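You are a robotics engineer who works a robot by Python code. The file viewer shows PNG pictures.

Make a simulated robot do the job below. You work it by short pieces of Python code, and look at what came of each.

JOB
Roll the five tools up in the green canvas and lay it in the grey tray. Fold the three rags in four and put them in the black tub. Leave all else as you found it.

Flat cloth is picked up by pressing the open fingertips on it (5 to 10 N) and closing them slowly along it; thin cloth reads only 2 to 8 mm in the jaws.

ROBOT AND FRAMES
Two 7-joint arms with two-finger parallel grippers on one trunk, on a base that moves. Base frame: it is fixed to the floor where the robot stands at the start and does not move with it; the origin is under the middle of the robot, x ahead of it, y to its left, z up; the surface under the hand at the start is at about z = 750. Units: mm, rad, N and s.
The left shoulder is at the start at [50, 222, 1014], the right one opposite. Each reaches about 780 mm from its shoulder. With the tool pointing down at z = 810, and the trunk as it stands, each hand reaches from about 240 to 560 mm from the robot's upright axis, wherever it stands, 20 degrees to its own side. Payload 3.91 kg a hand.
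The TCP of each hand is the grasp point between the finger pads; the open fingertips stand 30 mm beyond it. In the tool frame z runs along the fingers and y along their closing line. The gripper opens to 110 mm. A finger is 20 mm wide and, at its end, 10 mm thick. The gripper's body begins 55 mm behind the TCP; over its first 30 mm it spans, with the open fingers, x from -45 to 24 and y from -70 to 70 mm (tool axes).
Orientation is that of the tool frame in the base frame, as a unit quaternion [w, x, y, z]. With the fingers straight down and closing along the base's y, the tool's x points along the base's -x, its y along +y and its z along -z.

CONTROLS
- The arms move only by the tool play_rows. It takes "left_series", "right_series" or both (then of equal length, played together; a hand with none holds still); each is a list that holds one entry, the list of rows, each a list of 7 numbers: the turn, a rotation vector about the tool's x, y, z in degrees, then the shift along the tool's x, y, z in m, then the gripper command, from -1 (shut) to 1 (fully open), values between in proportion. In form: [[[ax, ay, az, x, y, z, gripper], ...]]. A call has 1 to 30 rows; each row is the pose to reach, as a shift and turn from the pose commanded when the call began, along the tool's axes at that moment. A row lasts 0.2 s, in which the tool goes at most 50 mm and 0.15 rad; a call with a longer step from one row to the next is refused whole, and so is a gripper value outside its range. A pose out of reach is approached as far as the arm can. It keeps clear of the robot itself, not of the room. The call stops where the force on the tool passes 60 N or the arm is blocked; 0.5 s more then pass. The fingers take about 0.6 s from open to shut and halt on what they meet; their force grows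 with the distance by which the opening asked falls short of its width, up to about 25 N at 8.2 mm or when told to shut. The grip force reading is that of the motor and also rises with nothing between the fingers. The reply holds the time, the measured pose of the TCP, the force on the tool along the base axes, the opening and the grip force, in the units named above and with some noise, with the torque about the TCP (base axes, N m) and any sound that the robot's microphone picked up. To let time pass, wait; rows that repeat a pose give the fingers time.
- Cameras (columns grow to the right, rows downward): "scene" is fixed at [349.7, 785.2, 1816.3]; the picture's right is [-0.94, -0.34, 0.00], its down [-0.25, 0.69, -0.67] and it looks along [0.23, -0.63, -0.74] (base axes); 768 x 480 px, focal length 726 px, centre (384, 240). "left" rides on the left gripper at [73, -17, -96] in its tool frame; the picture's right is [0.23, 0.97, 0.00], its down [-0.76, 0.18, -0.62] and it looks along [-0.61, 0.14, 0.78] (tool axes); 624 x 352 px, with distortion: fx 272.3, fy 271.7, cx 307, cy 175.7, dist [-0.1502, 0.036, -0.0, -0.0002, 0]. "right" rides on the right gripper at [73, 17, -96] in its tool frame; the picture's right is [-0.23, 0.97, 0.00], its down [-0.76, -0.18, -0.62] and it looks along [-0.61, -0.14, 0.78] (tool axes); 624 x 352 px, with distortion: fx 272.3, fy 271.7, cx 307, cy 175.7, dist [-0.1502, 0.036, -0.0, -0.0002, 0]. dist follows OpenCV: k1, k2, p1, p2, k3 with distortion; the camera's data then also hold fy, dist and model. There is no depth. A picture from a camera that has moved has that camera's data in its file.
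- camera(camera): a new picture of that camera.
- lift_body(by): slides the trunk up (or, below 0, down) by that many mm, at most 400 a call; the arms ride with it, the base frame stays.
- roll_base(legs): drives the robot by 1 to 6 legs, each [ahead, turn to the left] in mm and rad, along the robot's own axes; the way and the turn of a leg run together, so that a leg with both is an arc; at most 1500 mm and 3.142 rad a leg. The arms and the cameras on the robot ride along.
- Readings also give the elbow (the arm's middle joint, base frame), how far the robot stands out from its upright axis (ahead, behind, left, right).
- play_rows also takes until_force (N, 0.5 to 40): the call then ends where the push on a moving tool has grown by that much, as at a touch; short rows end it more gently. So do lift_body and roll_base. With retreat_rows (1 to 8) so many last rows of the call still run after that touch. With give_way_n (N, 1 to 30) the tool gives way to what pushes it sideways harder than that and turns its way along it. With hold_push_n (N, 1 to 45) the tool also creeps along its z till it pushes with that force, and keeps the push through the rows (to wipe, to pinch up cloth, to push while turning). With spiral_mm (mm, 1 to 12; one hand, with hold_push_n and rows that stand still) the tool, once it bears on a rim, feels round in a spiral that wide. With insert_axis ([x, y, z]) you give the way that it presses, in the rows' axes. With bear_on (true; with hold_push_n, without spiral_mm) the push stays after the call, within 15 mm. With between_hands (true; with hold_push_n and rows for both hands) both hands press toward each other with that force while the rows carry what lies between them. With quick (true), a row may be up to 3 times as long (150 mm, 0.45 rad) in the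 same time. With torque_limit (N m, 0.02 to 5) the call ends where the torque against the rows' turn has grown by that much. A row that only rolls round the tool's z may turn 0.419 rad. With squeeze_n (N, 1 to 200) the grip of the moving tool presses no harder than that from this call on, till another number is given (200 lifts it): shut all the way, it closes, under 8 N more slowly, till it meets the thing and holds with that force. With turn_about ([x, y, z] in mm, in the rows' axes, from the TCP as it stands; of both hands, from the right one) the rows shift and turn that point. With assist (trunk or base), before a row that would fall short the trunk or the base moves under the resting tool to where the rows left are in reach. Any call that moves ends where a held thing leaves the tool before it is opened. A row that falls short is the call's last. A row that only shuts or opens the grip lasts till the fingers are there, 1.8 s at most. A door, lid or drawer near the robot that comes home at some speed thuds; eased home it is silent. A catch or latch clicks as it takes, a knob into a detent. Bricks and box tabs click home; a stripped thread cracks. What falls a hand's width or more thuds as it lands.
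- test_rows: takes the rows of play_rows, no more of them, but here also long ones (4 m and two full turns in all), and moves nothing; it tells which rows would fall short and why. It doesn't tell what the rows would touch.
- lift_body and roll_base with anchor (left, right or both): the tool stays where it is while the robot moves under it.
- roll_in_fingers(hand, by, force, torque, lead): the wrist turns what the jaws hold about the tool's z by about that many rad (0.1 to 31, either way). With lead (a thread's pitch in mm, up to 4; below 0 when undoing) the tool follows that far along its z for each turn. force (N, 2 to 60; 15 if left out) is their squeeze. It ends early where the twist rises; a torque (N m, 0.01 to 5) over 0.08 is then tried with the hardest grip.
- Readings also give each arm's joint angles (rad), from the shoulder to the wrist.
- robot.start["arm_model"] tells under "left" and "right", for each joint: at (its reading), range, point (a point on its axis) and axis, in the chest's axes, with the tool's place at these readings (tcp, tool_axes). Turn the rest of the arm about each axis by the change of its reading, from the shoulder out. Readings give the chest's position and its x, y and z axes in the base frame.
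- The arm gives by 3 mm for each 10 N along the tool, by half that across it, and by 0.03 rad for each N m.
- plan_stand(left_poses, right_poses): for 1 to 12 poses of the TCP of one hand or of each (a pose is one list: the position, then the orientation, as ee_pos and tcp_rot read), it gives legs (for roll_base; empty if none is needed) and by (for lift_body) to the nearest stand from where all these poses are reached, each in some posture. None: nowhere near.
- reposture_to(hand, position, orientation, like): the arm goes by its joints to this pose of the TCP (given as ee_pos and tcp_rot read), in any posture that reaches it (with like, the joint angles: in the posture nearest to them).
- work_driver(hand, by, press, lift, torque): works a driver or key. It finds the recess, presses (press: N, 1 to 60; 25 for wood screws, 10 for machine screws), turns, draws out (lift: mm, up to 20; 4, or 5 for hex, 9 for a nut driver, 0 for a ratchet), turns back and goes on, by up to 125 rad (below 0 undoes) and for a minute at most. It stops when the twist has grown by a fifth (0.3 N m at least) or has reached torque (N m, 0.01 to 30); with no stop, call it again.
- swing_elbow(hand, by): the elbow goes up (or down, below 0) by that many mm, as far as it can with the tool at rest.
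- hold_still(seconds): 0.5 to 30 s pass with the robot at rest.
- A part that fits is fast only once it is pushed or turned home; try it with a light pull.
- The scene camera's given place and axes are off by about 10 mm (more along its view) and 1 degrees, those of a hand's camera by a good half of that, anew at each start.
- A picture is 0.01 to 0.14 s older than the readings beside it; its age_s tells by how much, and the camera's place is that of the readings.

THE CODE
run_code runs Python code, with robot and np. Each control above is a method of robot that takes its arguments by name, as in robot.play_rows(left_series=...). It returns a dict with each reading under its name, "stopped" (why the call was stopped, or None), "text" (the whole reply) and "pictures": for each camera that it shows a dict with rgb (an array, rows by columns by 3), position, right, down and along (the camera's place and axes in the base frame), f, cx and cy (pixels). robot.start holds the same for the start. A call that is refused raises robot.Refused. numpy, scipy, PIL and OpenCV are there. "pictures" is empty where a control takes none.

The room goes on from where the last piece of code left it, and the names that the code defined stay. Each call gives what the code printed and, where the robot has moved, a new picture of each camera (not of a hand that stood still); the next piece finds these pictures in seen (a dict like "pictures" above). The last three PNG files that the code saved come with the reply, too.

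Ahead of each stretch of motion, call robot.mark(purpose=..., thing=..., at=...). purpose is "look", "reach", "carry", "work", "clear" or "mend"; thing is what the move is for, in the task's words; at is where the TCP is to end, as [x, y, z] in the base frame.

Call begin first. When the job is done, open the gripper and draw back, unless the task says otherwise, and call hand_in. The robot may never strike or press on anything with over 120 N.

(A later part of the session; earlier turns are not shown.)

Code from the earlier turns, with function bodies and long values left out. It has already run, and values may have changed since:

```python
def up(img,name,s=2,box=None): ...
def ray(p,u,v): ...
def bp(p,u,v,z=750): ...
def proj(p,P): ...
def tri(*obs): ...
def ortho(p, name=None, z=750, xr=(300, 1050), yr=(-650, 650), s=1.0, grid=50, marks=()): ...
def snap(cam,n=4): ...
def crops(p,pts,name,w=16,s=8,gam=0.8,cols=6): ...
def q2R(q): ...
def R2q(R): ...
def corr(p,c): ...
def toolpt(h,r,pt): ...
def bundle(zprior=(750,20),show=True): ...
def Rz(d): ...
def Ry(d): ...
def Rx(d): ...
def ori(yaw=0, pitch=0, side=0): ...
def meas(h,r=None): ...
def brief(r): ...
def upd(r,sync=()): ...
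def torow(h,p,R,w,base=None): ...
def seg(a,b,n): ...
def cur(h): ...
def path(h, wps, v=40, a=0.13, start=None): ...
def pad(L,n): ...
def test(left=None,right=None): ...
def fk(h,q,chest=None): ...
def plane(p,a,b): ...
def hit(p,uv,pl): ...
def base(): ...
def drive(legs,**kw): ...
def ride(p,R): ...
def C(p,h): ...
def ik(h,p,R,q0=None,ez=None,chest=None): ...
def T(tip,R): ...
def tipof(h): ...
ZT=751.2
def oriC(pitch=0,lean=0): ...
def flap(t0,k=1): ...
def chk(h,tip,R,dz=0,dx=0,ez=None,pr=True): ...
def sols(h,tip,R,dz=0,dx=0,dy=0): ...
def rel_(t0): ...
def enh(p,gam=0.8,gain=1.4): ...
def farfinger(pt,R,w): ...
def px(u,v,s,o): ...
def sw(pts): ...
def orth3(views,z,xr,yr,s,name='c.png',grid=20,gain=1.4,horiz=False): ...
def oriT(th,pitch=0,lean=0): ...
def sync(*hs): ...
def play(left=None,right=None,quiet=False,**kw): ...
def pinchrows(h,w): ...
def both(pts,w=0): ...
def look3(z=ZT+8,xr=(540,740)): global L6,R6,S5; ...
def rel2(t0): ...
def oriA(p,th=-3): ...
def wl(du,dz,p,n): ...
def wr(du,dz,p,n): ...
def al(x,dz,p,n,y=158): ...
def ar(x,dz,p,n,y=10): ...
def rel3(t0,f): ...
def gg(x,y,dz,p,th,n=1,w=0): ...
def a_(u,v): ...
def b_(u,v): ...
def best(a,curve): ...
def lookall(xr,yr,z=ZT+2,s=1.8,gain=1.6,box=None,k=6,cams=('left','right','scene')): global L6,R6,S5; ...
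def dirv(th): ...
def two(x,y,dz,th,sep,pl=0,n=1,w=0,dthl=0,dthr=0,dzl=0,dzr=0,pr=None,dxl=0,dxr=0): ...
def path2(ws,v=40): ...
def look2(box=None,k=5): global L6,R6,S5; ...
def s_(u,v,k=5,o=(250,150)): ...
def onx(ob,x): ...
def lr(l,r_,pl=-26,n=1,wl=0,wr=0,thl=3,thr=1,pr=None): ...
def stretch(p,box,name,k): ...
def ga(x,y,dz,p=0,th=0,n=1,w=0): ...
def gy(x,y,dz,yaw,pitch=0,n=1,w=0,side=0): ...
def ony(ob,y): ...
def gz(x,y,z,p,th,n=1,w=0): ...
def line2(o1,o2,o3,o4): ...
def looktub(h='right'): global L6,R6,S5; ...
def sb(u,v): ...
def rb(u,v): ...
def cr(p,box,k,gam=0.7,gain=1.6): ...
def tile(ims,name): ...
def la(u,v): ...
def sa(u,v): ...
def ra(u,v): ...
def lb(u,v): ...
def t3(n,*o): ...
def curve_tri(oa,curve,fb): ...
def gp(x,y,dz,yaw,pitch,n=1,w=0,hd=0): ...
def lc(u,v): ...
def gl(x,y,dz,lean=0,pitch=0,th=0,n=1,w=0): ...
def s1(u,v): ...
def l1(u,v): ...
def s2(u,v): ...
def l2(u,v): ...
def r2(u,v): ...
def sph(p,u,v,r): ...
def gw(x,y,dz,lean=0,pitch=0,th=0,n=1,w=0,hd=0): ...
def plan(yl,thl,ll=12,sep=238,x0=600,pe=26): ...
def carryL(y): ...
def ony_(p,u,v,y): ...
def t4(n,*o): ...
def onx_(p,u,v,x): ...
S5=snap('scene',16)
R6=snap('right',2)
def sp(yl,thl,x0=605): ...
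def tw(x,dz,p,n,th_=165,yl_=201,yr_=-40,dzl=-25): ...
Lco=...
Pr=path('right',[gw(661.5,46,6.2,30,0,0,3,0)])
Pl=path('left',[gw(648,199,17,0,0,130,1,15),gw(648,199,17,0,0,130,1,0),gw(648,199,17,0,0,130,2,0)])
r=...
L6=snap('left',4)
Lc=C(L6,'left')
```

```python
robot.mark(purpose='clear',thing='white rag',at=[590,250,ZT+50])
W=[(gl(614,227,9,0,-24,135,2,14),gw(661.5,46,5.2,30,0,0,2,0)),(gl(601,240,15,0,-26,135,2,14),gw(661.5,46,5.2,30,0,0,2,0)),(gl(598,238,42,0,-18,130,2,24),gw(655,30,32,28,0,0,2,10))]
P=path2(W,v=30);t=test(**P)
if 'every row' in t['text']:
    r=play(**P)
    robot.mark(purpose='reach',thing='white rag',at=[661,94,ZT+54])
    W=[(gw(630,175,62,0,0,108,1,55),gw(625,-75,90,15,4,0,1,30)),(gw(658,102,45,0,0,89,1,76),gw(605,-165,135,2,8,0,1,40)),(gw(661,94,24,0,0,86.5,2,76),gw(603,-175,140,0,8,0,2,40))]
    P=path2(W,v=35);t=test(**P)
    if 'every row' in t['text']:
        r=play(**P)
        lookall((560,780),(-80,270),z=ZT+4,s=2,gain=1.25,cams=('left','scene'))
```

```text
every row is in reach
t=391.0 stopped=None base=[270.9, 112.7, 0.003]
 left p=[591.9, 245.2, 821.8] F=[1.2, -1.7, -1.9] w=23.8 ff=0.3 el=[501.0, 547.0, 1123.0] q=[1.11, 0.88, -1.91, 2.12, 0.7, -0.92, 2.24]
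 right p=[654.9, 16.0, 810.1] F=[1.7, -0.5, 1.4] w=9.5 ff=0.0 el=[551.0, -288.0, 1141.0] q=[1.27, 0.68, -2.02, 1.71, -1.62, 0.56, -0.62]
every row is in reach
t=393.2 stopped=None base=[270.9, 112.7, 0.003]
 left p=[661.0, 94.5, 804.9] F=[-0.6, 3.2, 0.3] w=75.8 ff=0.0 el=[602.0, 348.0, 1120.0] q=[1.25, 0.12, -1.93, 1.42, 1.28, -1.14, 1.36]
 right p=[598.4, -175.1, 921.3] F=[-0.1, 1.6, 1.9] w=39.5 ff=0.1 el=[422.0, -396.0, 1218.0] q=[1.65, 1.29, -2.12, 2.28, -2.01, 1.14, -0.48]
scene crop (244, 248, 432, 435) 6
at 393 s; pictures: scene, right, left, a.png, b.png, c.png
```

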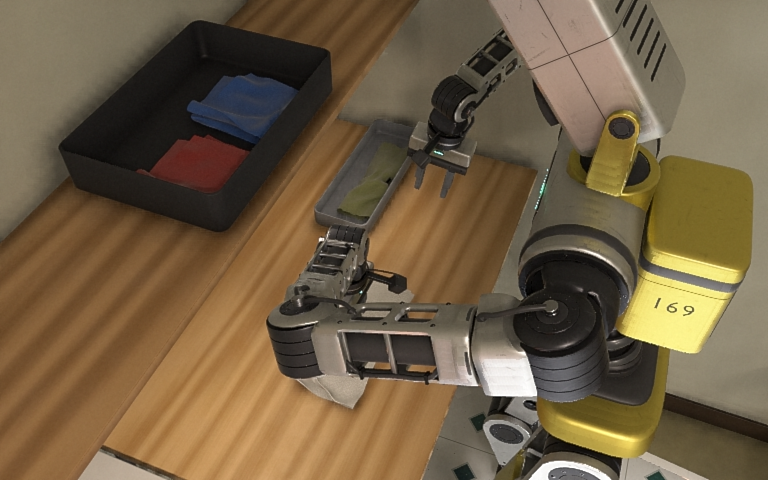

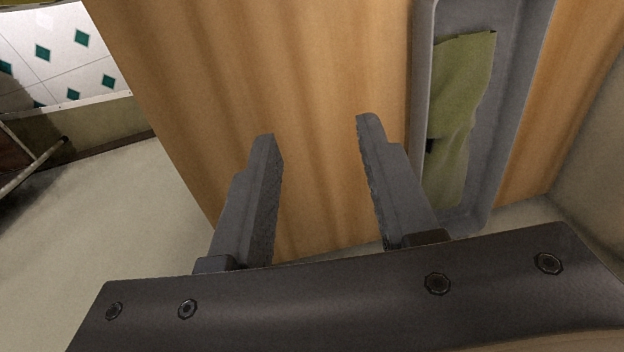

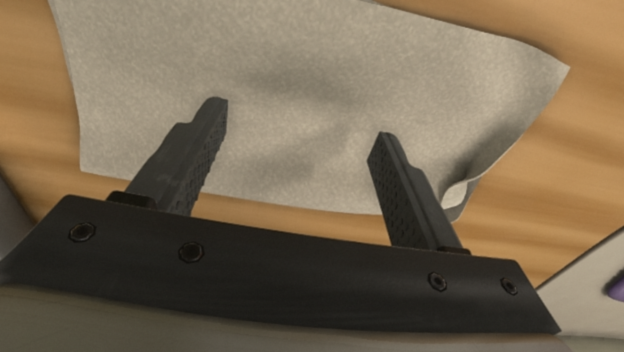

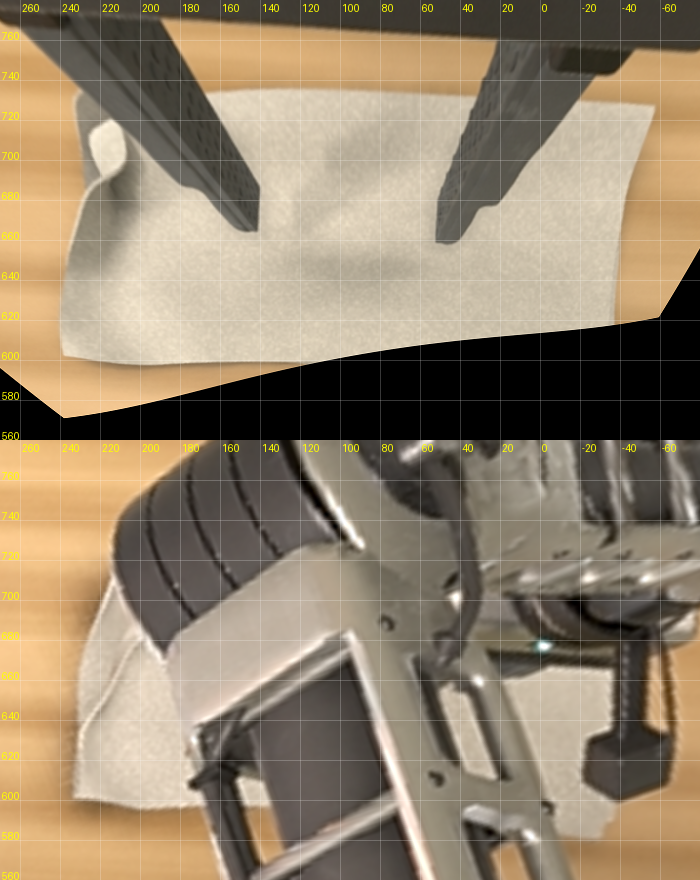

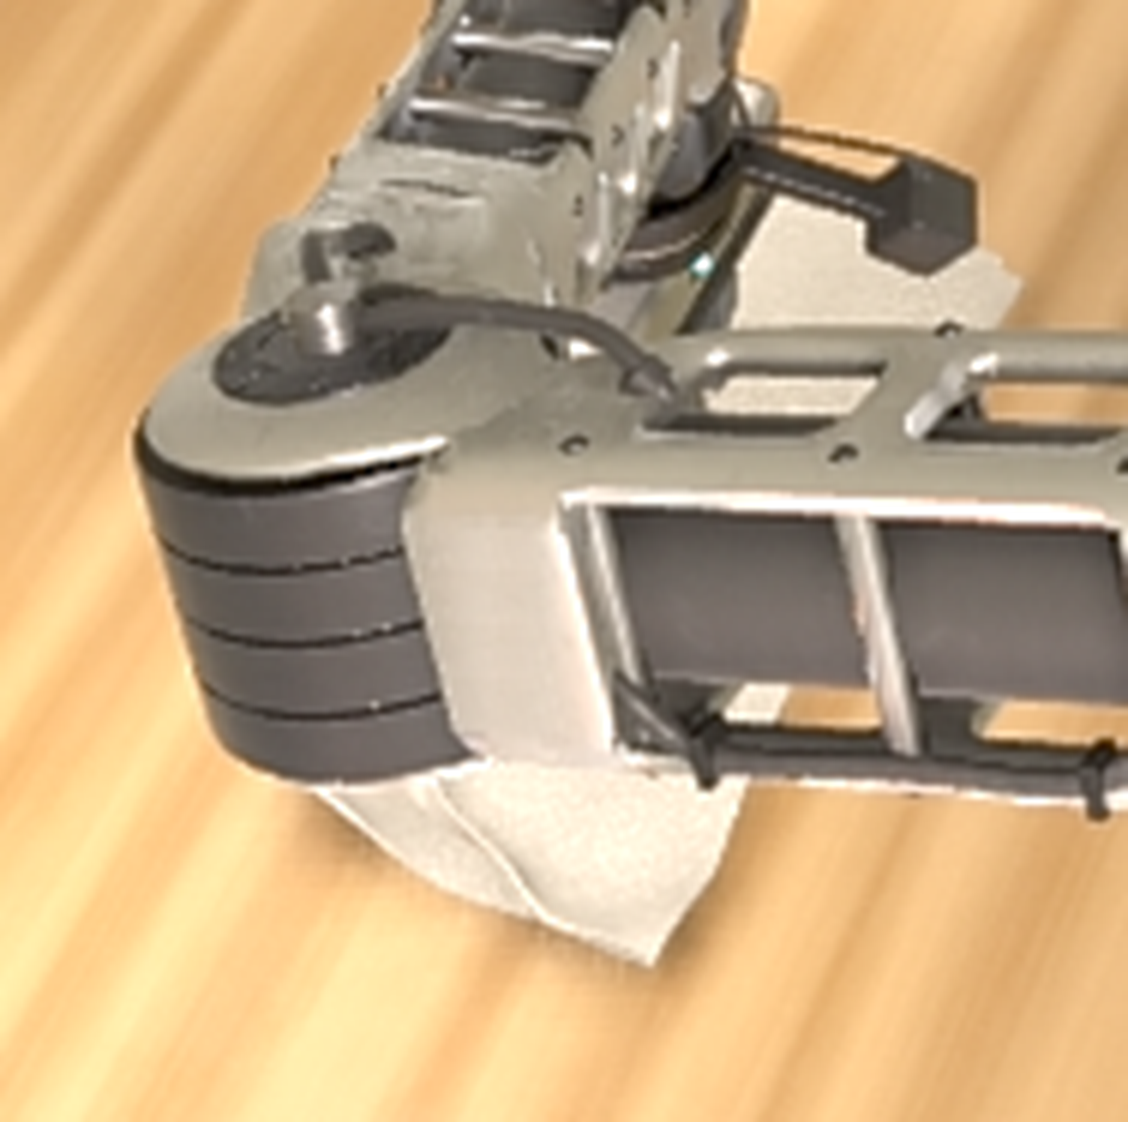

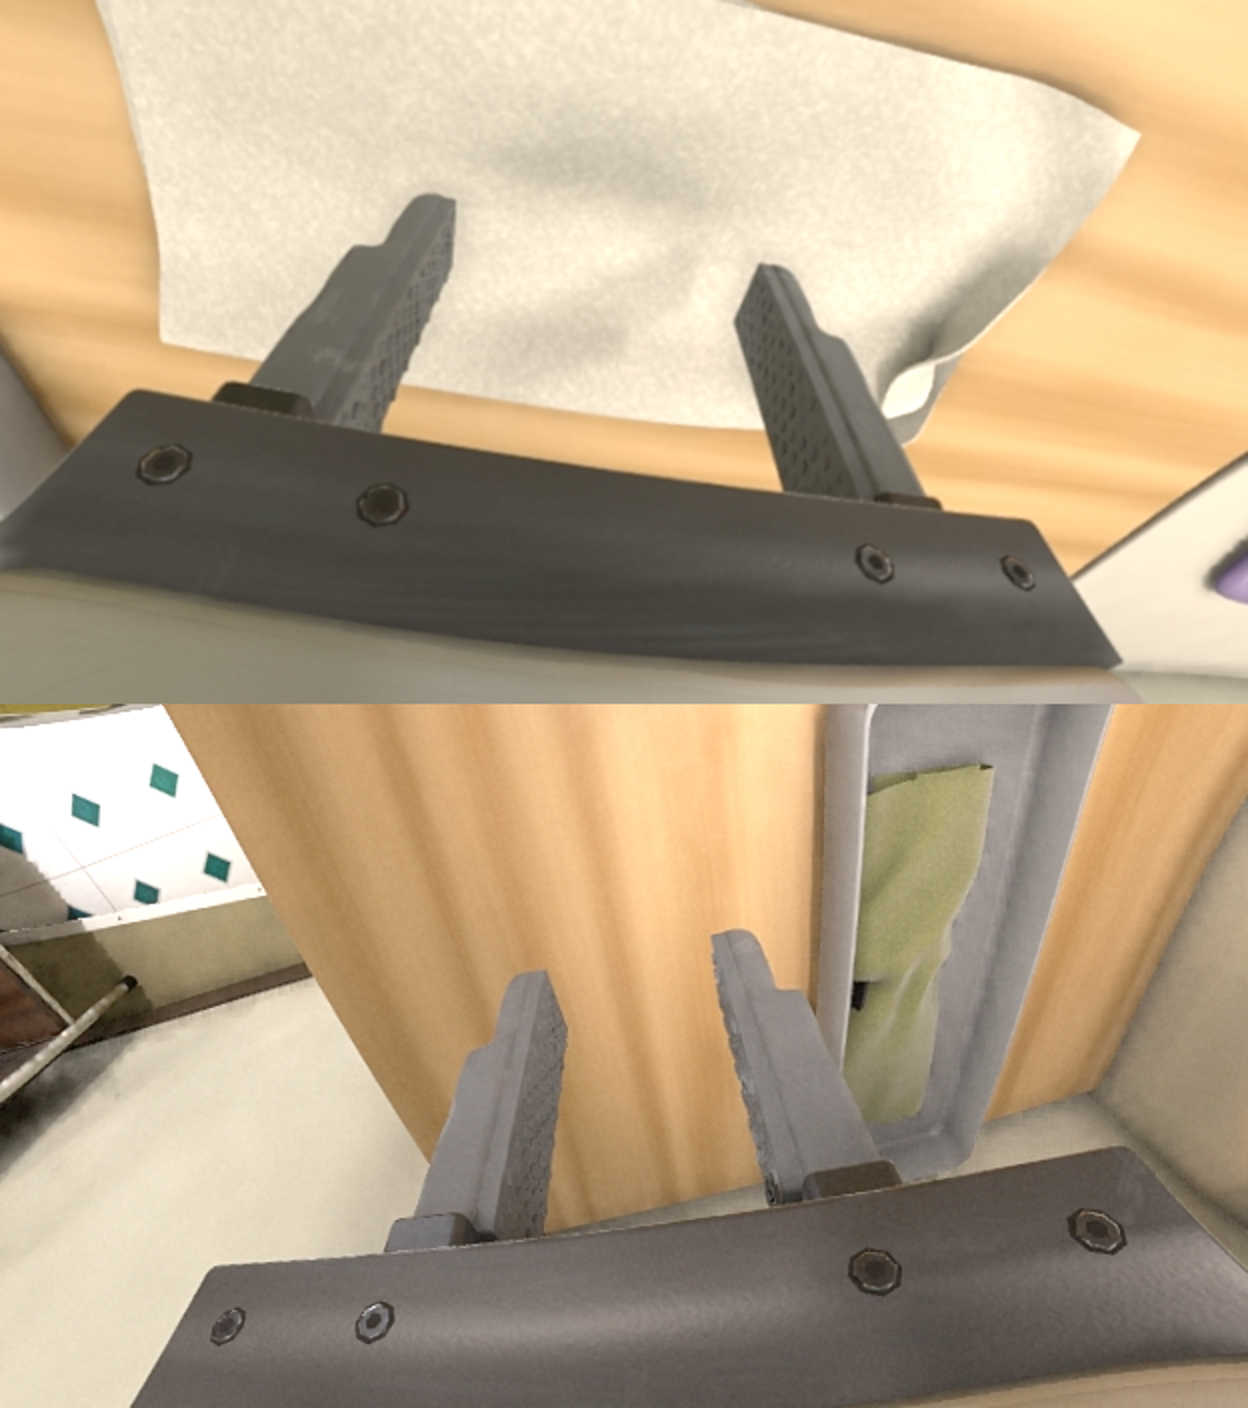

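```python
r=play(left=path('left',[gw(664,96,3.5,0,0,86.5,3,76)]))
c_=cur('left')
P=path('left',[(c_[0],c_[1],76,2),(c_[0],c_[1],16,7),(c_[0],c_[1],0,1),(c_[0],c_[1],0,1)])
r=play(left=P,hold_push_n=9)
print(tipof('left')-[0,0,ZT])
lookall((560,780),(-80,270),z=ZT+4,s=2,gain=1.25,cams=('left','scene'))
tile([cr(L6,(0,0,624,260),2,0.8,1.4)],'c.png')
```

```text
t=394.2 stopped=None base=[270.9, 112.7, 0.003]
 left p=[664.6, 95.7, 784.8] F=[0.4, 2.7, -0.3] w=75.8 ff=0.0 el=[597.0, 343.0, 1108.0] q=[1.21, 0.11, -1.94, 1.35, 1.26, -1.11, 1.33]
 right p=[598.6, -174.7, 921.1] F=[-0.1, 2.0, 1.9] w=39.5 ff=0.0 el=[422.0, -396.0, 1218.0] q=[1.65, 1.29, -2.12, 2.28, -2.0, 1.14, -0.48]
t=401.5 stopped=None base=[270.9, 112.7, 0.003]
 left p=[665.1, 95.2, 782.1] F=[-1.4, 2.1, 8.8] w=7.0 ff=3.6 el=[596.0, 343.0, 1105.0] q=[1.2, 0.11, -1.94, 1.34, 1.26, -1.11, 1.32]
 right p=[598.2, -174.7, 921.4] F=[-0.2, 1.8, 1.8] w=39.5 ff=0.0 el=[422.0, -396.0, 1218.0] q=[1.65, 1.29, -2.12, 2.28, -2.0, 1.14, -0.48]
[665.33604844  95.0726849    0.90119882]
scene crop (244, 248, 432, 435) 6
at 402 s; pictures: scene, left, a.png, b.png, c.png
```

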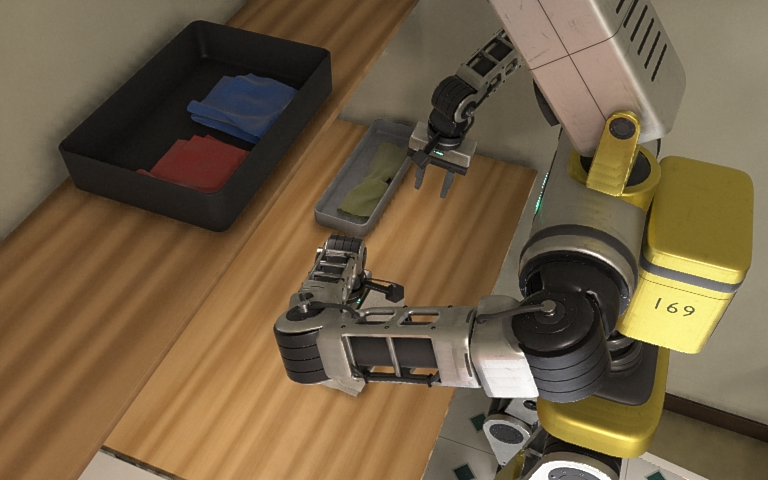

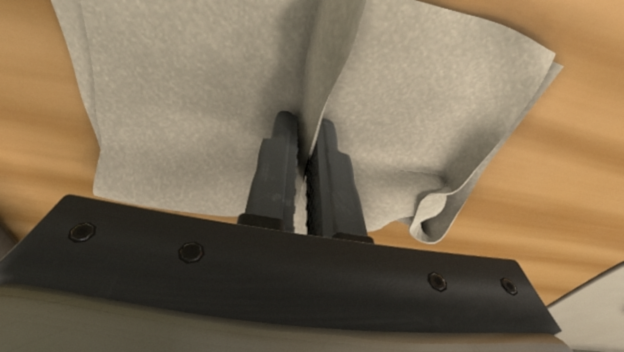

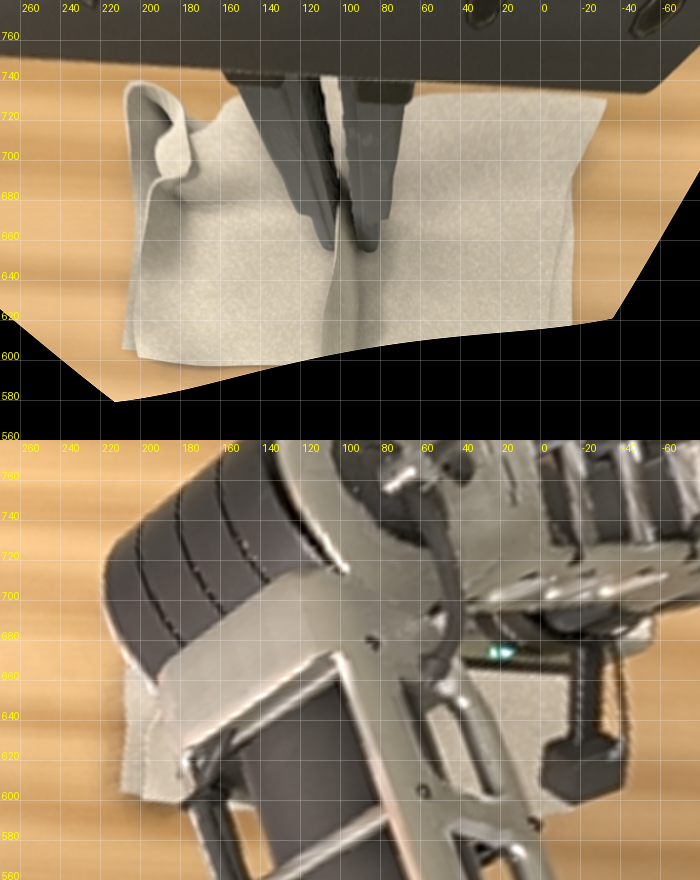

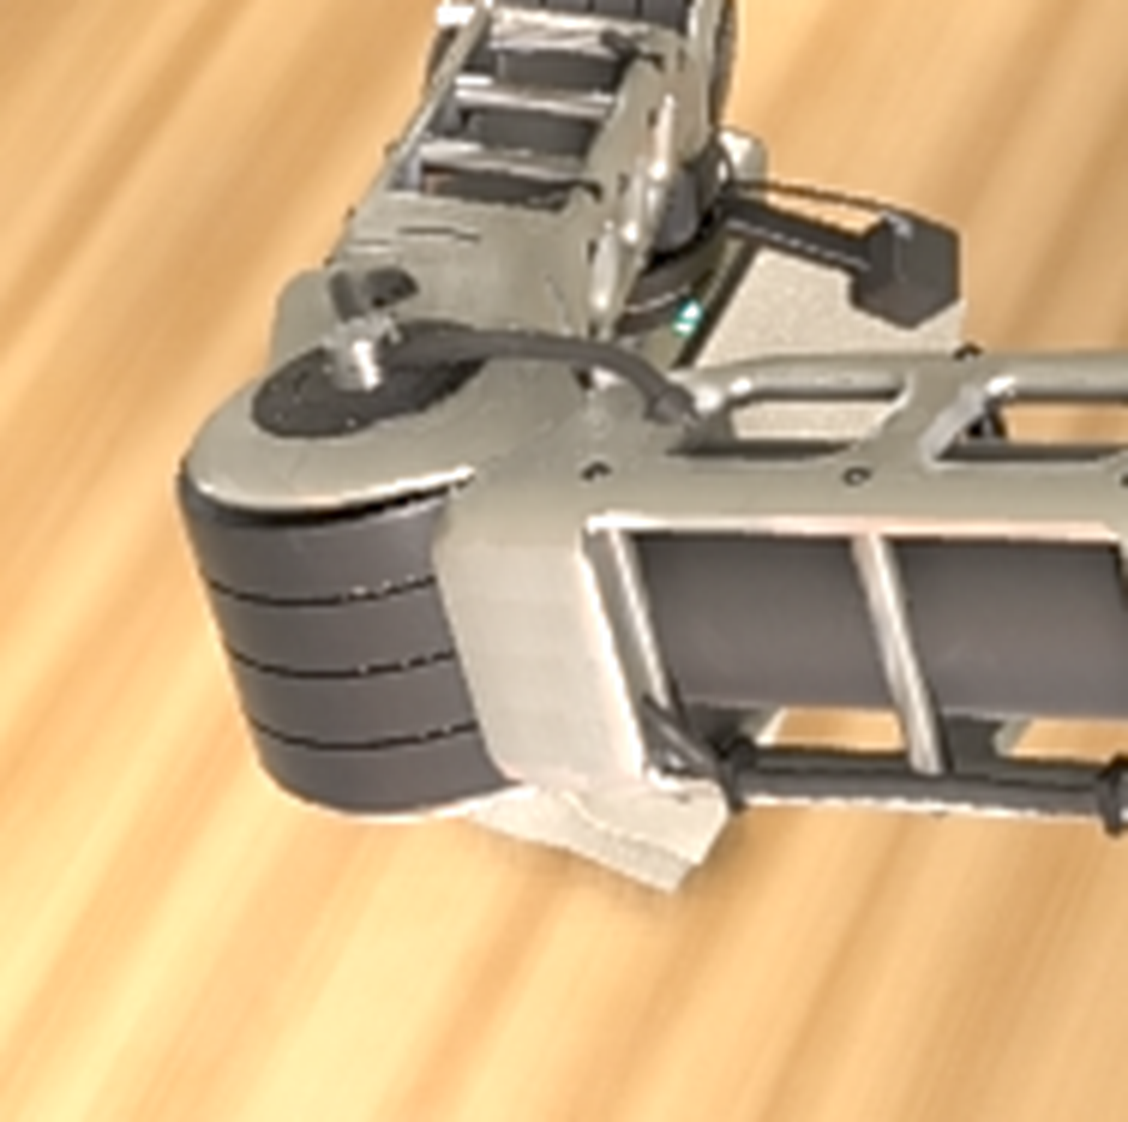

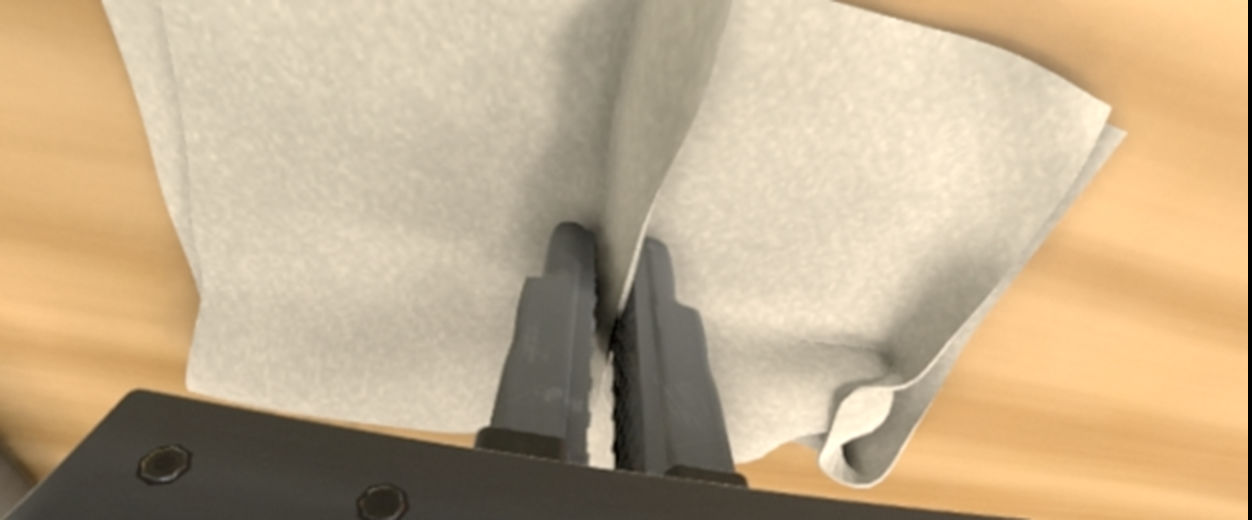

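```python
robot.mark(purpose='work',thing='white rag',at=[648,97,ZT+180])
P=path('left',[gw(665,95,5,0,0,86.5,3),gw(665,95,30,0,0,86.5,2),gw(663,95,110,0,3,86.5,5),gw(652,97,150,0,6,84,3)],v=25)
t=test(left=P)
if 'every row' in t['text']: r=play(left=P)
```

```text
every row is in reach
resync left [ 0.2  0.8 -1.4]
t=404.5 stopped=None base=[270.9, 112.7, 0.003]
 left p=[649.1, 97.8, 929.6] F=[-0.5, 0.8, -1.1] w=3.0 ff=24.9 el=[614.0, 377.0, 1187.0] q=[1.47, 0.22, -1.81, 1.78, 1.32, -1.35, 1.51]
 right p=[598.6, -174.7, 921.4] F=[-0.1, 0.8, 1.2] w=39.5 ff=0.1 el=[422.0, -396.0, 1219.0] q=[1.65, 1.29, -2.12, 2.28, -2.01, 1.14, -0.48]
at 405 s; pictures: scene, left
```

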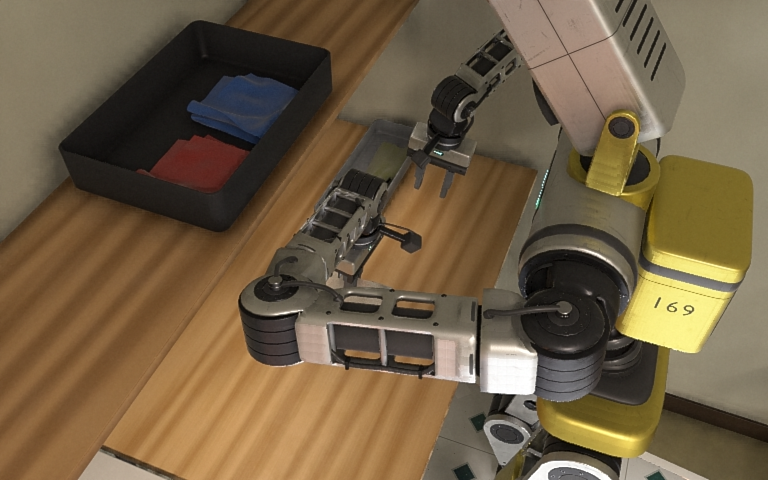

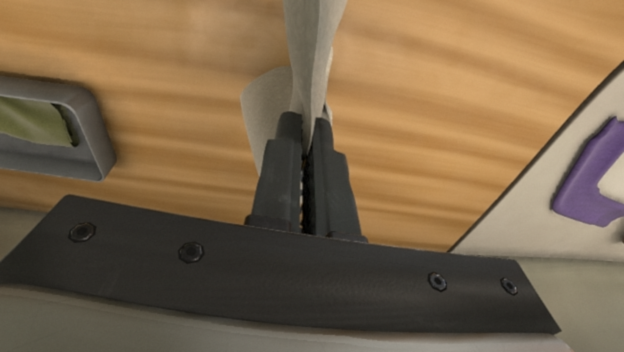

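```python
look2((280,220,430,400),6)
Rc=C(R6,'right');Lc=C(L6,'left');Sc=C(S5,'scene')
tile([cr(L6,(180,0,440,220),4,0.8,1.4)],'a.png')
```

```text
at 406 s; pictures: b.png, c.png, a.png
```

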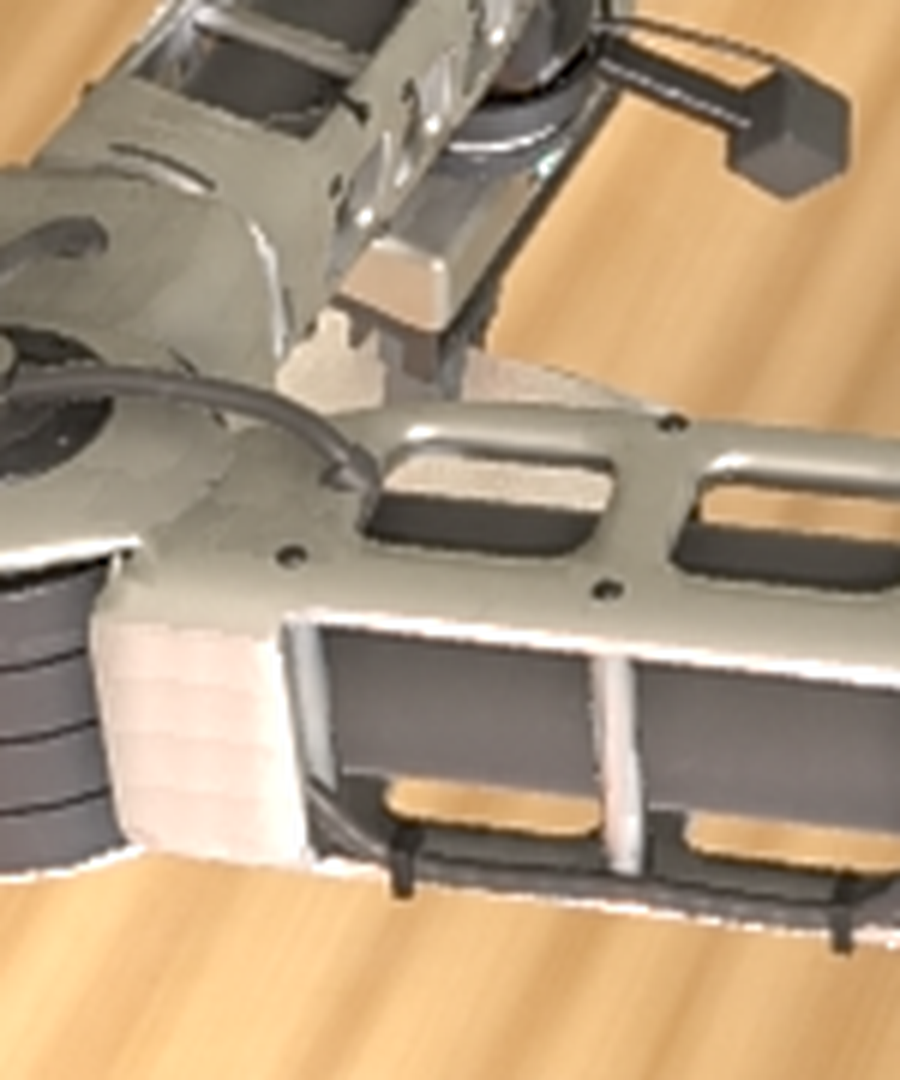

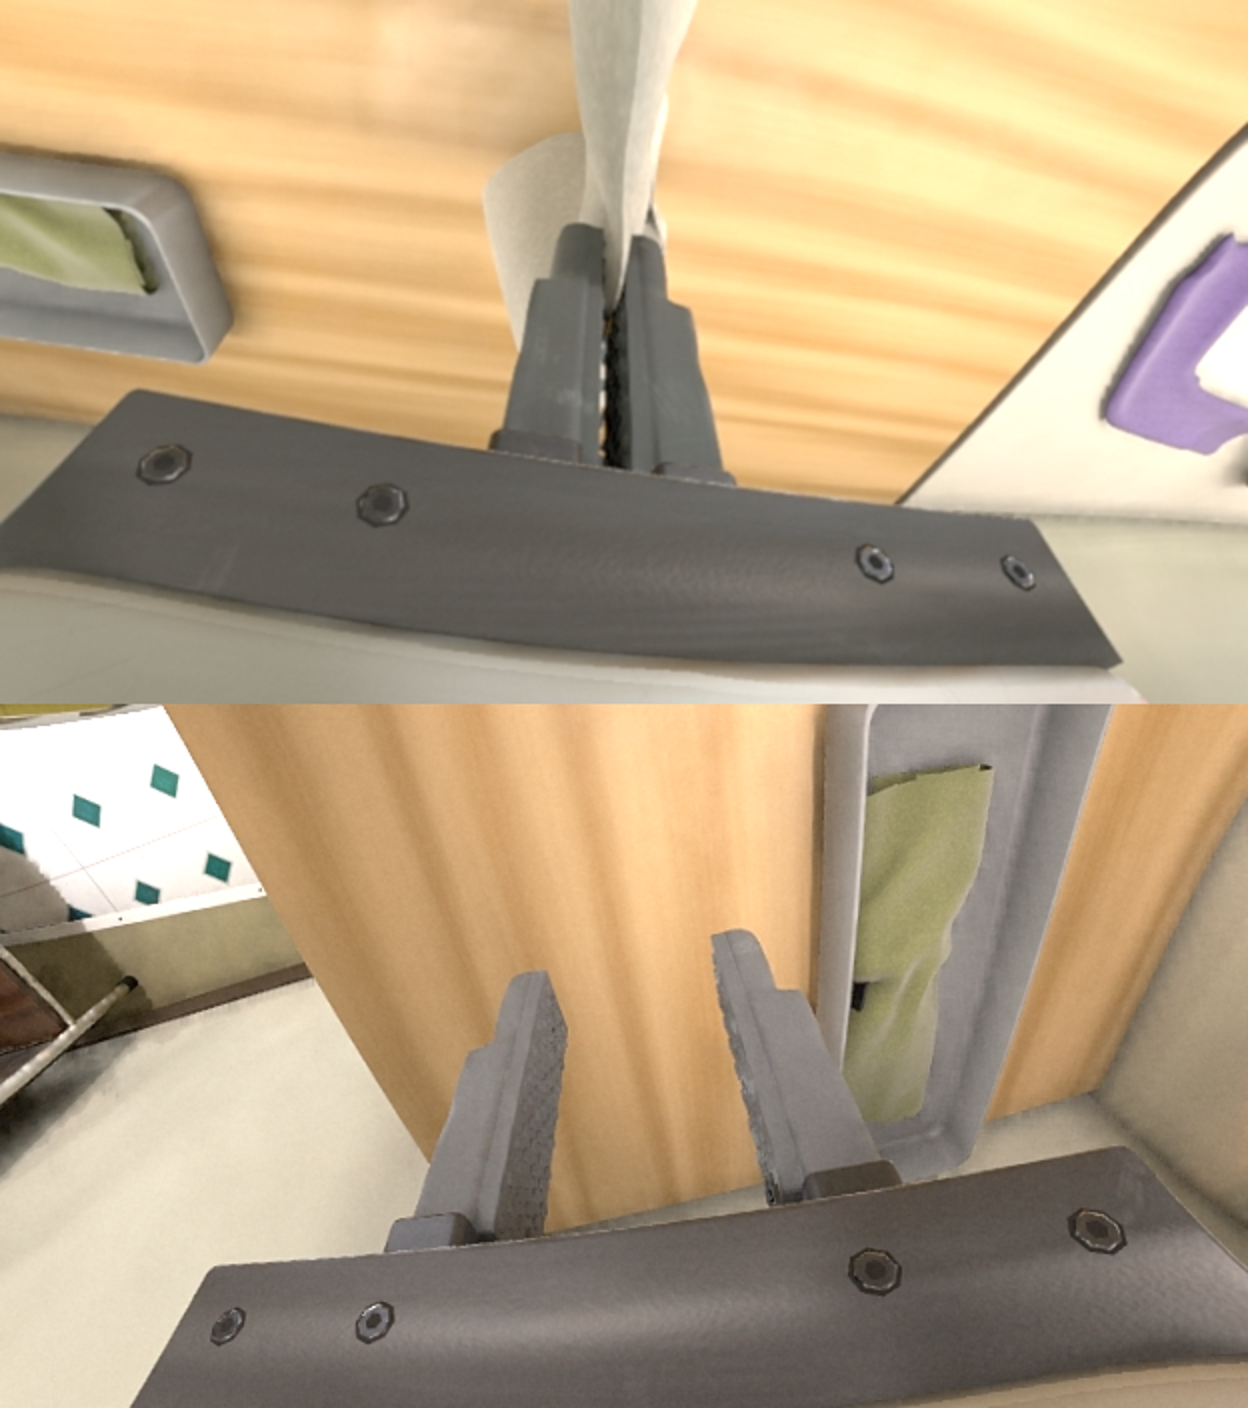

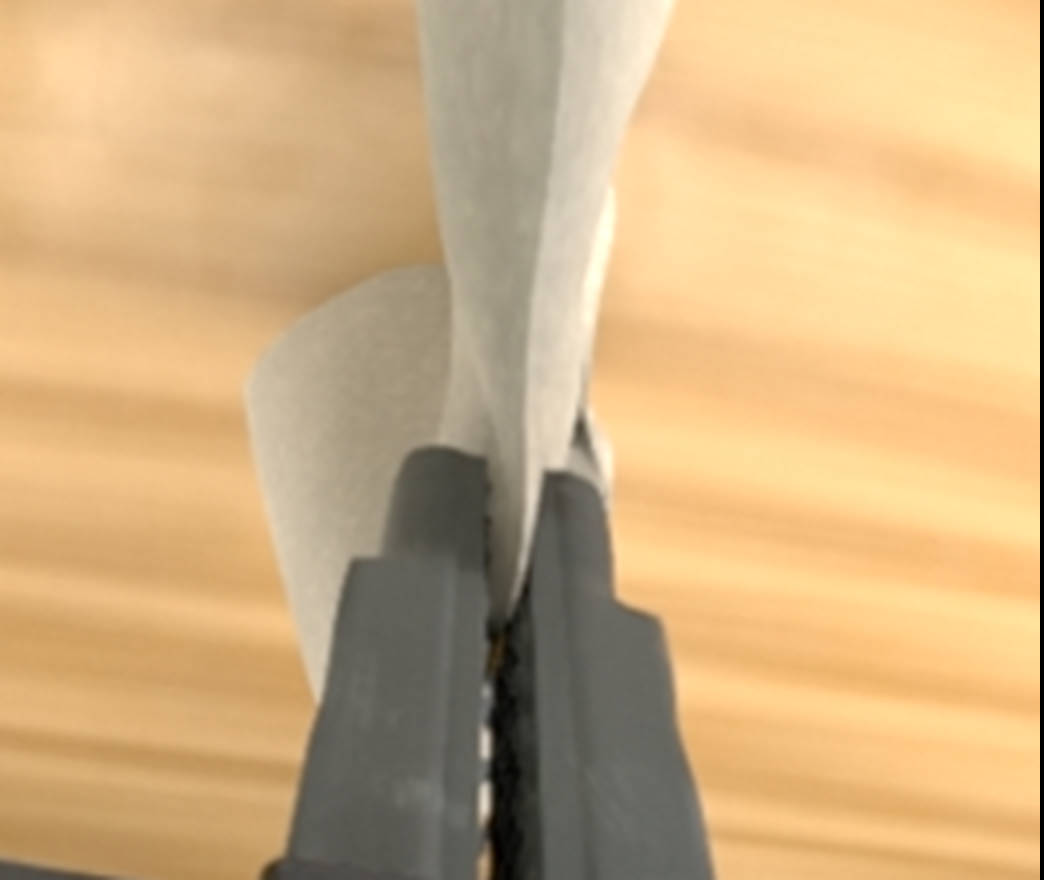

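```python
y=160
W=[gw(625,105,200,0,5,74),gw(605,125,320,0,0,52),gz(605,145,1240,0,26),gz(655,y-3,1348,6,4),gz(720,y,1372,18,-1.5),gz(815,y,1370,30,-1.5),gz(880,y,1322,33,-1.5)]
P=path('left',W,v=30);print(len(P));t=test(left=P)
if 'every row' in t['text']:
    robot.mark(purpose='carry',thing='white rag',at=[864,y,1347])
    r=play(left=P)
```

```text
26
every row is in reach
t=412.1 stopped=None base=[270.9, 112.7, 0.003]
 left p=[862.8, 160.6, 1347.1] F=[2.9, -1.7, 2.5] w=3.0 ff=24.8 el=[561.0, 344.0, 1398.0] q=[2.22, 0.11, -1.74, 0.87, 1.74, -1.48, -0.85]
 right p=[598.7, -174.6, 921.7] F=[0.5, 1.1, 1.1] w=39.5 ff=0.1 el=[422.0, -396.0, 1218.0] q=[1.65, 1.29, -2.12, 2.28, -2.0, 1.14, -0.48]
at 412 s; pictures: scene, left
```

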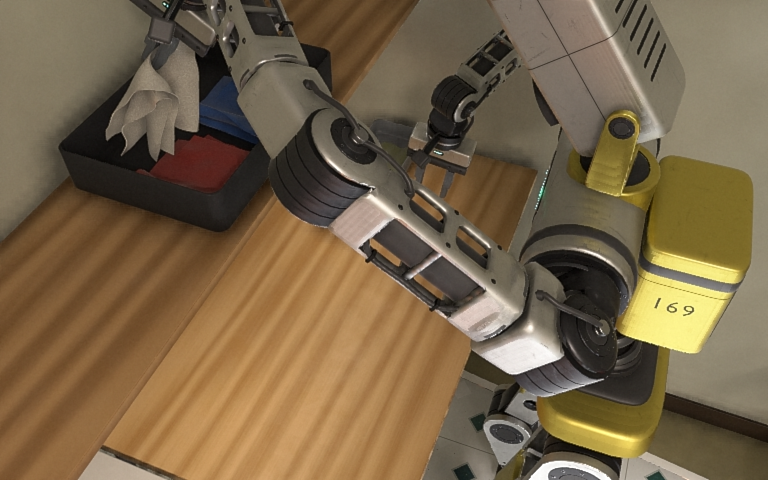

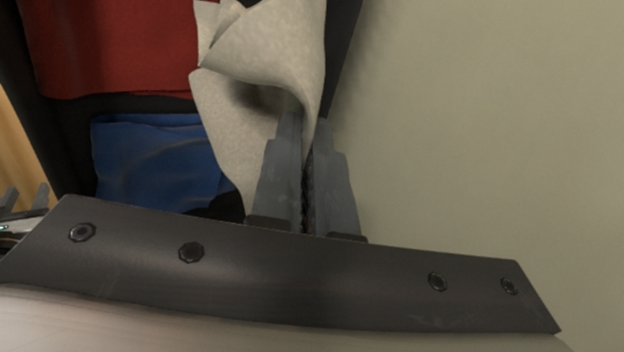

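```python
look2((40,0,340,240),4)
Rc=C(R6,'right');Lc=C(L6,'left');Sc=C(S5,'scene')
tile([cr(L6,(130,0,480,230),3.4,0.7,1.5)],'a.png')
```

```text
at 414 s; pictures: b.png, c.png, a.png
```

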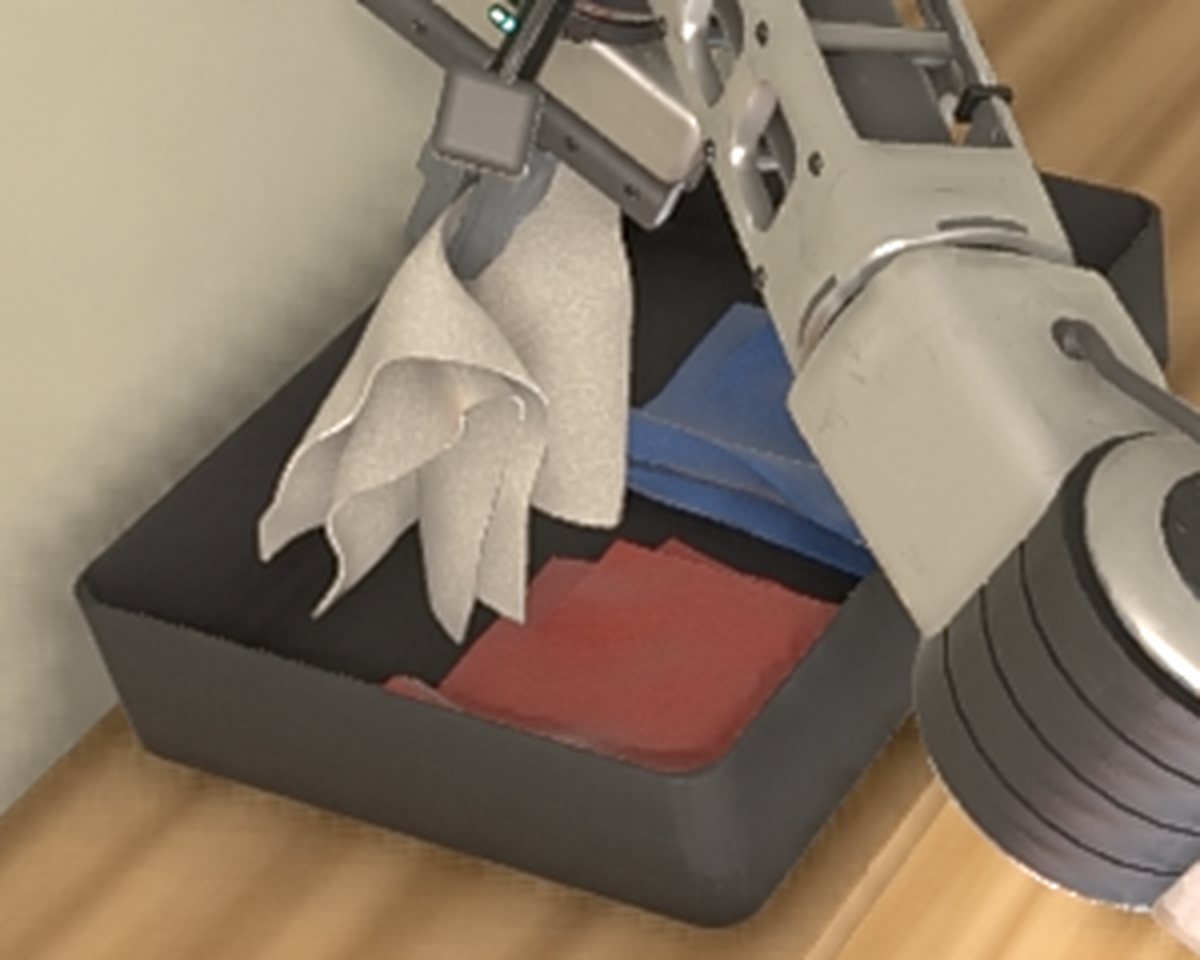

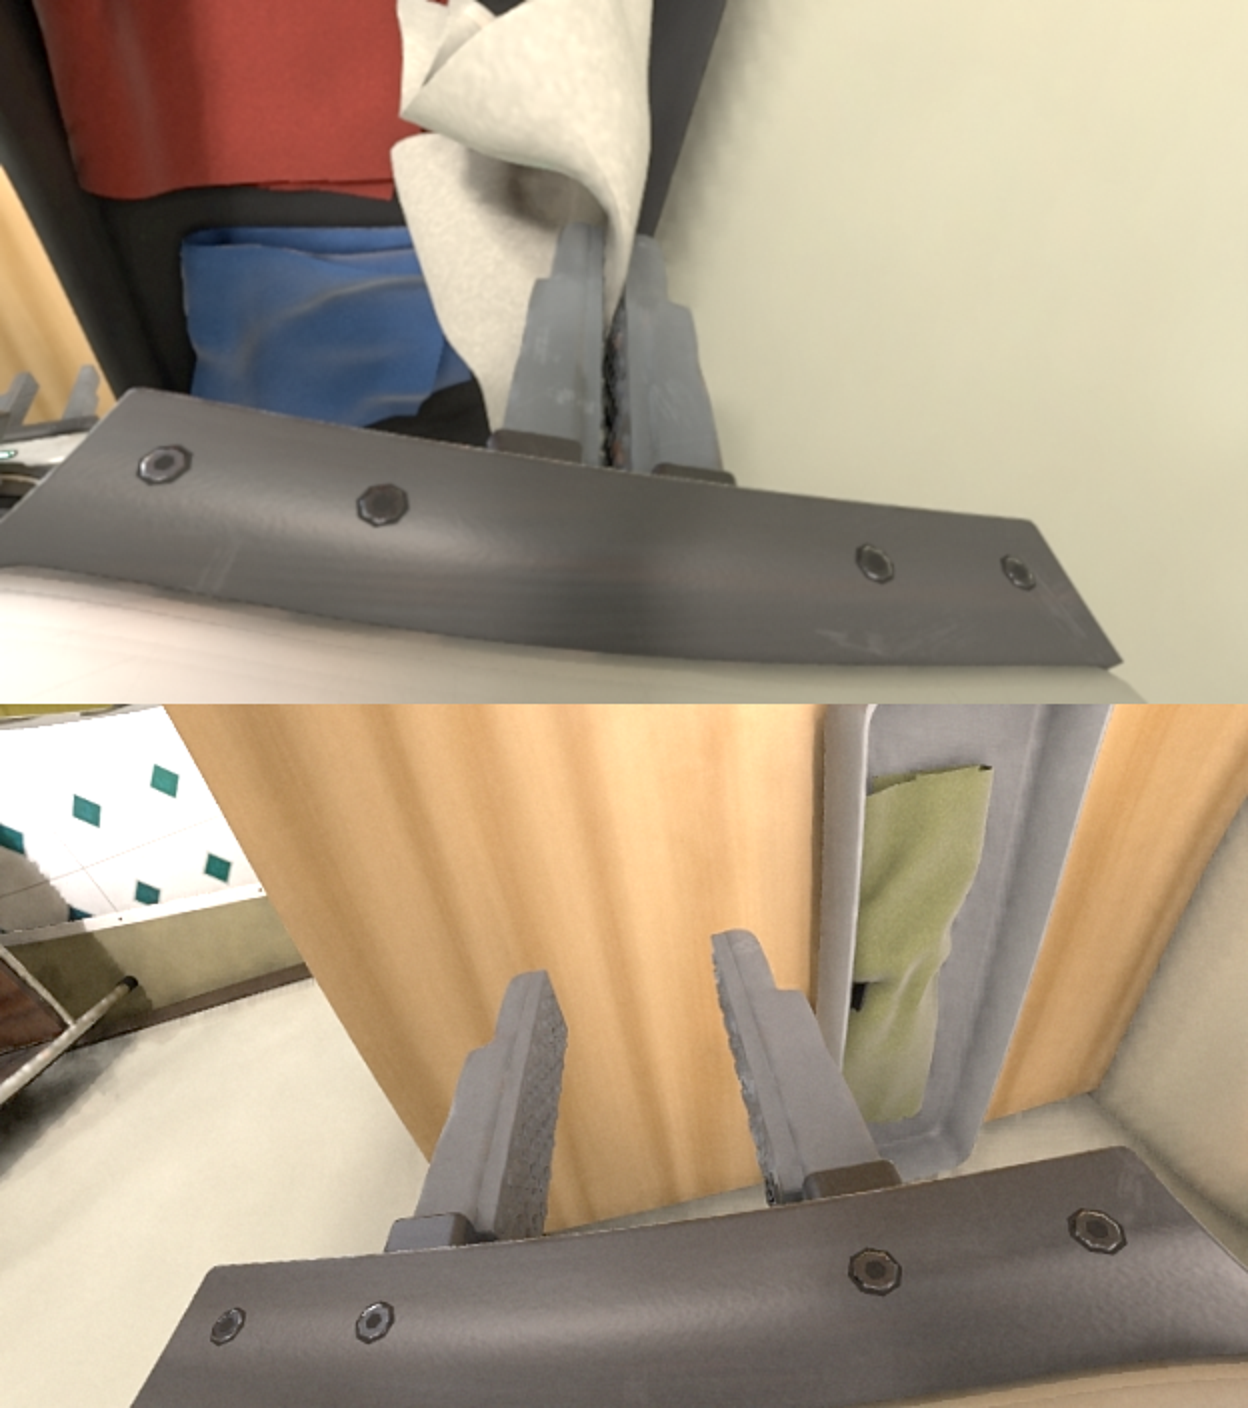

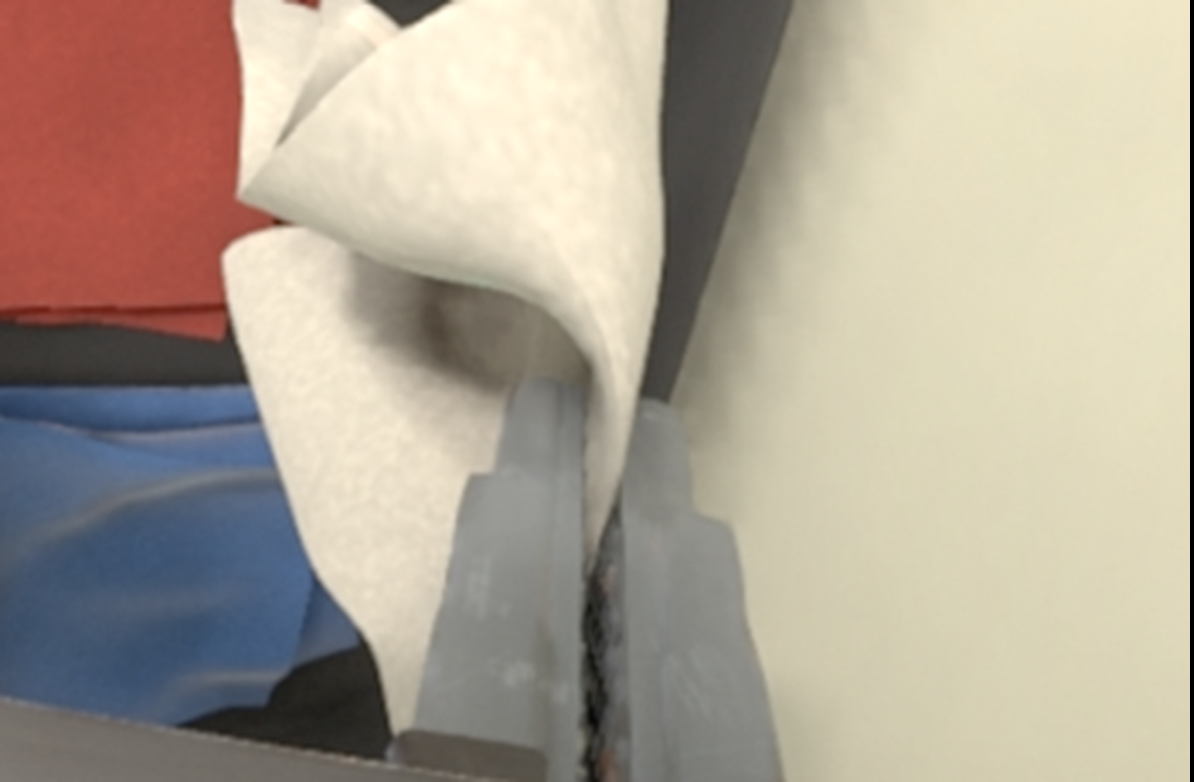

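```python
t4('flare',(Sc,194,131),(Lc,196,76));t4('c1',(Sc,170.5,156),(Lc,199,0));t4('sh',(Sc,176.5,101),(Lc,200,58))
for n,(u,v) in dict(c1=(170.5,156),c2=(154.5,161),c3=(118.5,154.5),c4=(106,140)).items(): print(n,[ (ony_(Sc,u,v,yy)+[0,0,ZT]).round(0).tolist() for yy in (180,195,210,225)])
print(tipof('left'))
```

```text
flare [ 858.9  138.9 1194. ] [np.float64(0.8), np.float64(0.8)]
c1 [ 860.3  197.2 1195.9] [np.float64(1.0), np.float64(1.0)]
sh [ 839.   183.4 1280.3] [np.float64(0.5), np.float64(0.5)]
c1 [[874.0, 180.0, 1178.0], [861.0, 195.0, 1194.0], [848.0, 210.0, 1210.0], [835.0, 225.0, 1226.0]]
c2 [[904.0, 180.0, 1160.0], [890.0, 195.0, 1176.0], [876.0, 210.0, 1193.0], [862.0, 225.0, 1209.0]]
c3 [[964.0, 180.0, 1154.0], [948.0, 195.0, 1171.0], [933.0, 210.0, 1187.0], [918.0, 225.0, 1204.0]]
c4 [[977.0, 180.0, 1176.0], [962.0, 195.0, 1192.0], [946.0, 210.0, 1208.0], [930.0, 225.0, 1224.0]]
[ 879.22185364  160.06865214 1321.99939458]
at 414 s; pictures: none, as the robot has not moved
```

```python
y=163
W=[gz(908,y,1310,35,-1.5,2),gz(920,y,1294,35,-1.5,2),gz(893,y,1273,31,-1.5,2),gz(846,y,1230,18,-1.5,5),gz(811,y,1197,5,-1.5,4),gz(799,y,1186,-3,-1.5,2)]
P=path('left',W,v=25);t=test(left=P)
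if 'every row' in t['text']:
    robot.mark(purpose='carry',thing='white rag',at=[800,y,1216])
    r=play(left=P)
    looktub('left');up(enh(L6,.8,1.4)['rgb'],'c.png',2)
```

```text
every row is in reach
t=417.6 stopped=None base=[270.9, 112.7, 0.003]
 left p=[799.6, 162.7, 1216.6] F=[-0.7, 2.3, 2.8] w=3.0 ff=25.7 el=[593.0, 344.0, 1344.0] q=[2.0, 0.11, -1.74, 0.88, 2.01, -1.8, -0.83]
 right p=[598.7, -174.7, 921.6] F=[0.3, 2.0, 2.7] w=39.5 ff=0.0 el=[421.9, -396.0, 1219.0] q=[1.65, 1.29, -2.12, 2.28, -2.01, 1.14, -0.48]
at 418 s; pictures: scene, left, b.png, a.png, c.png
```

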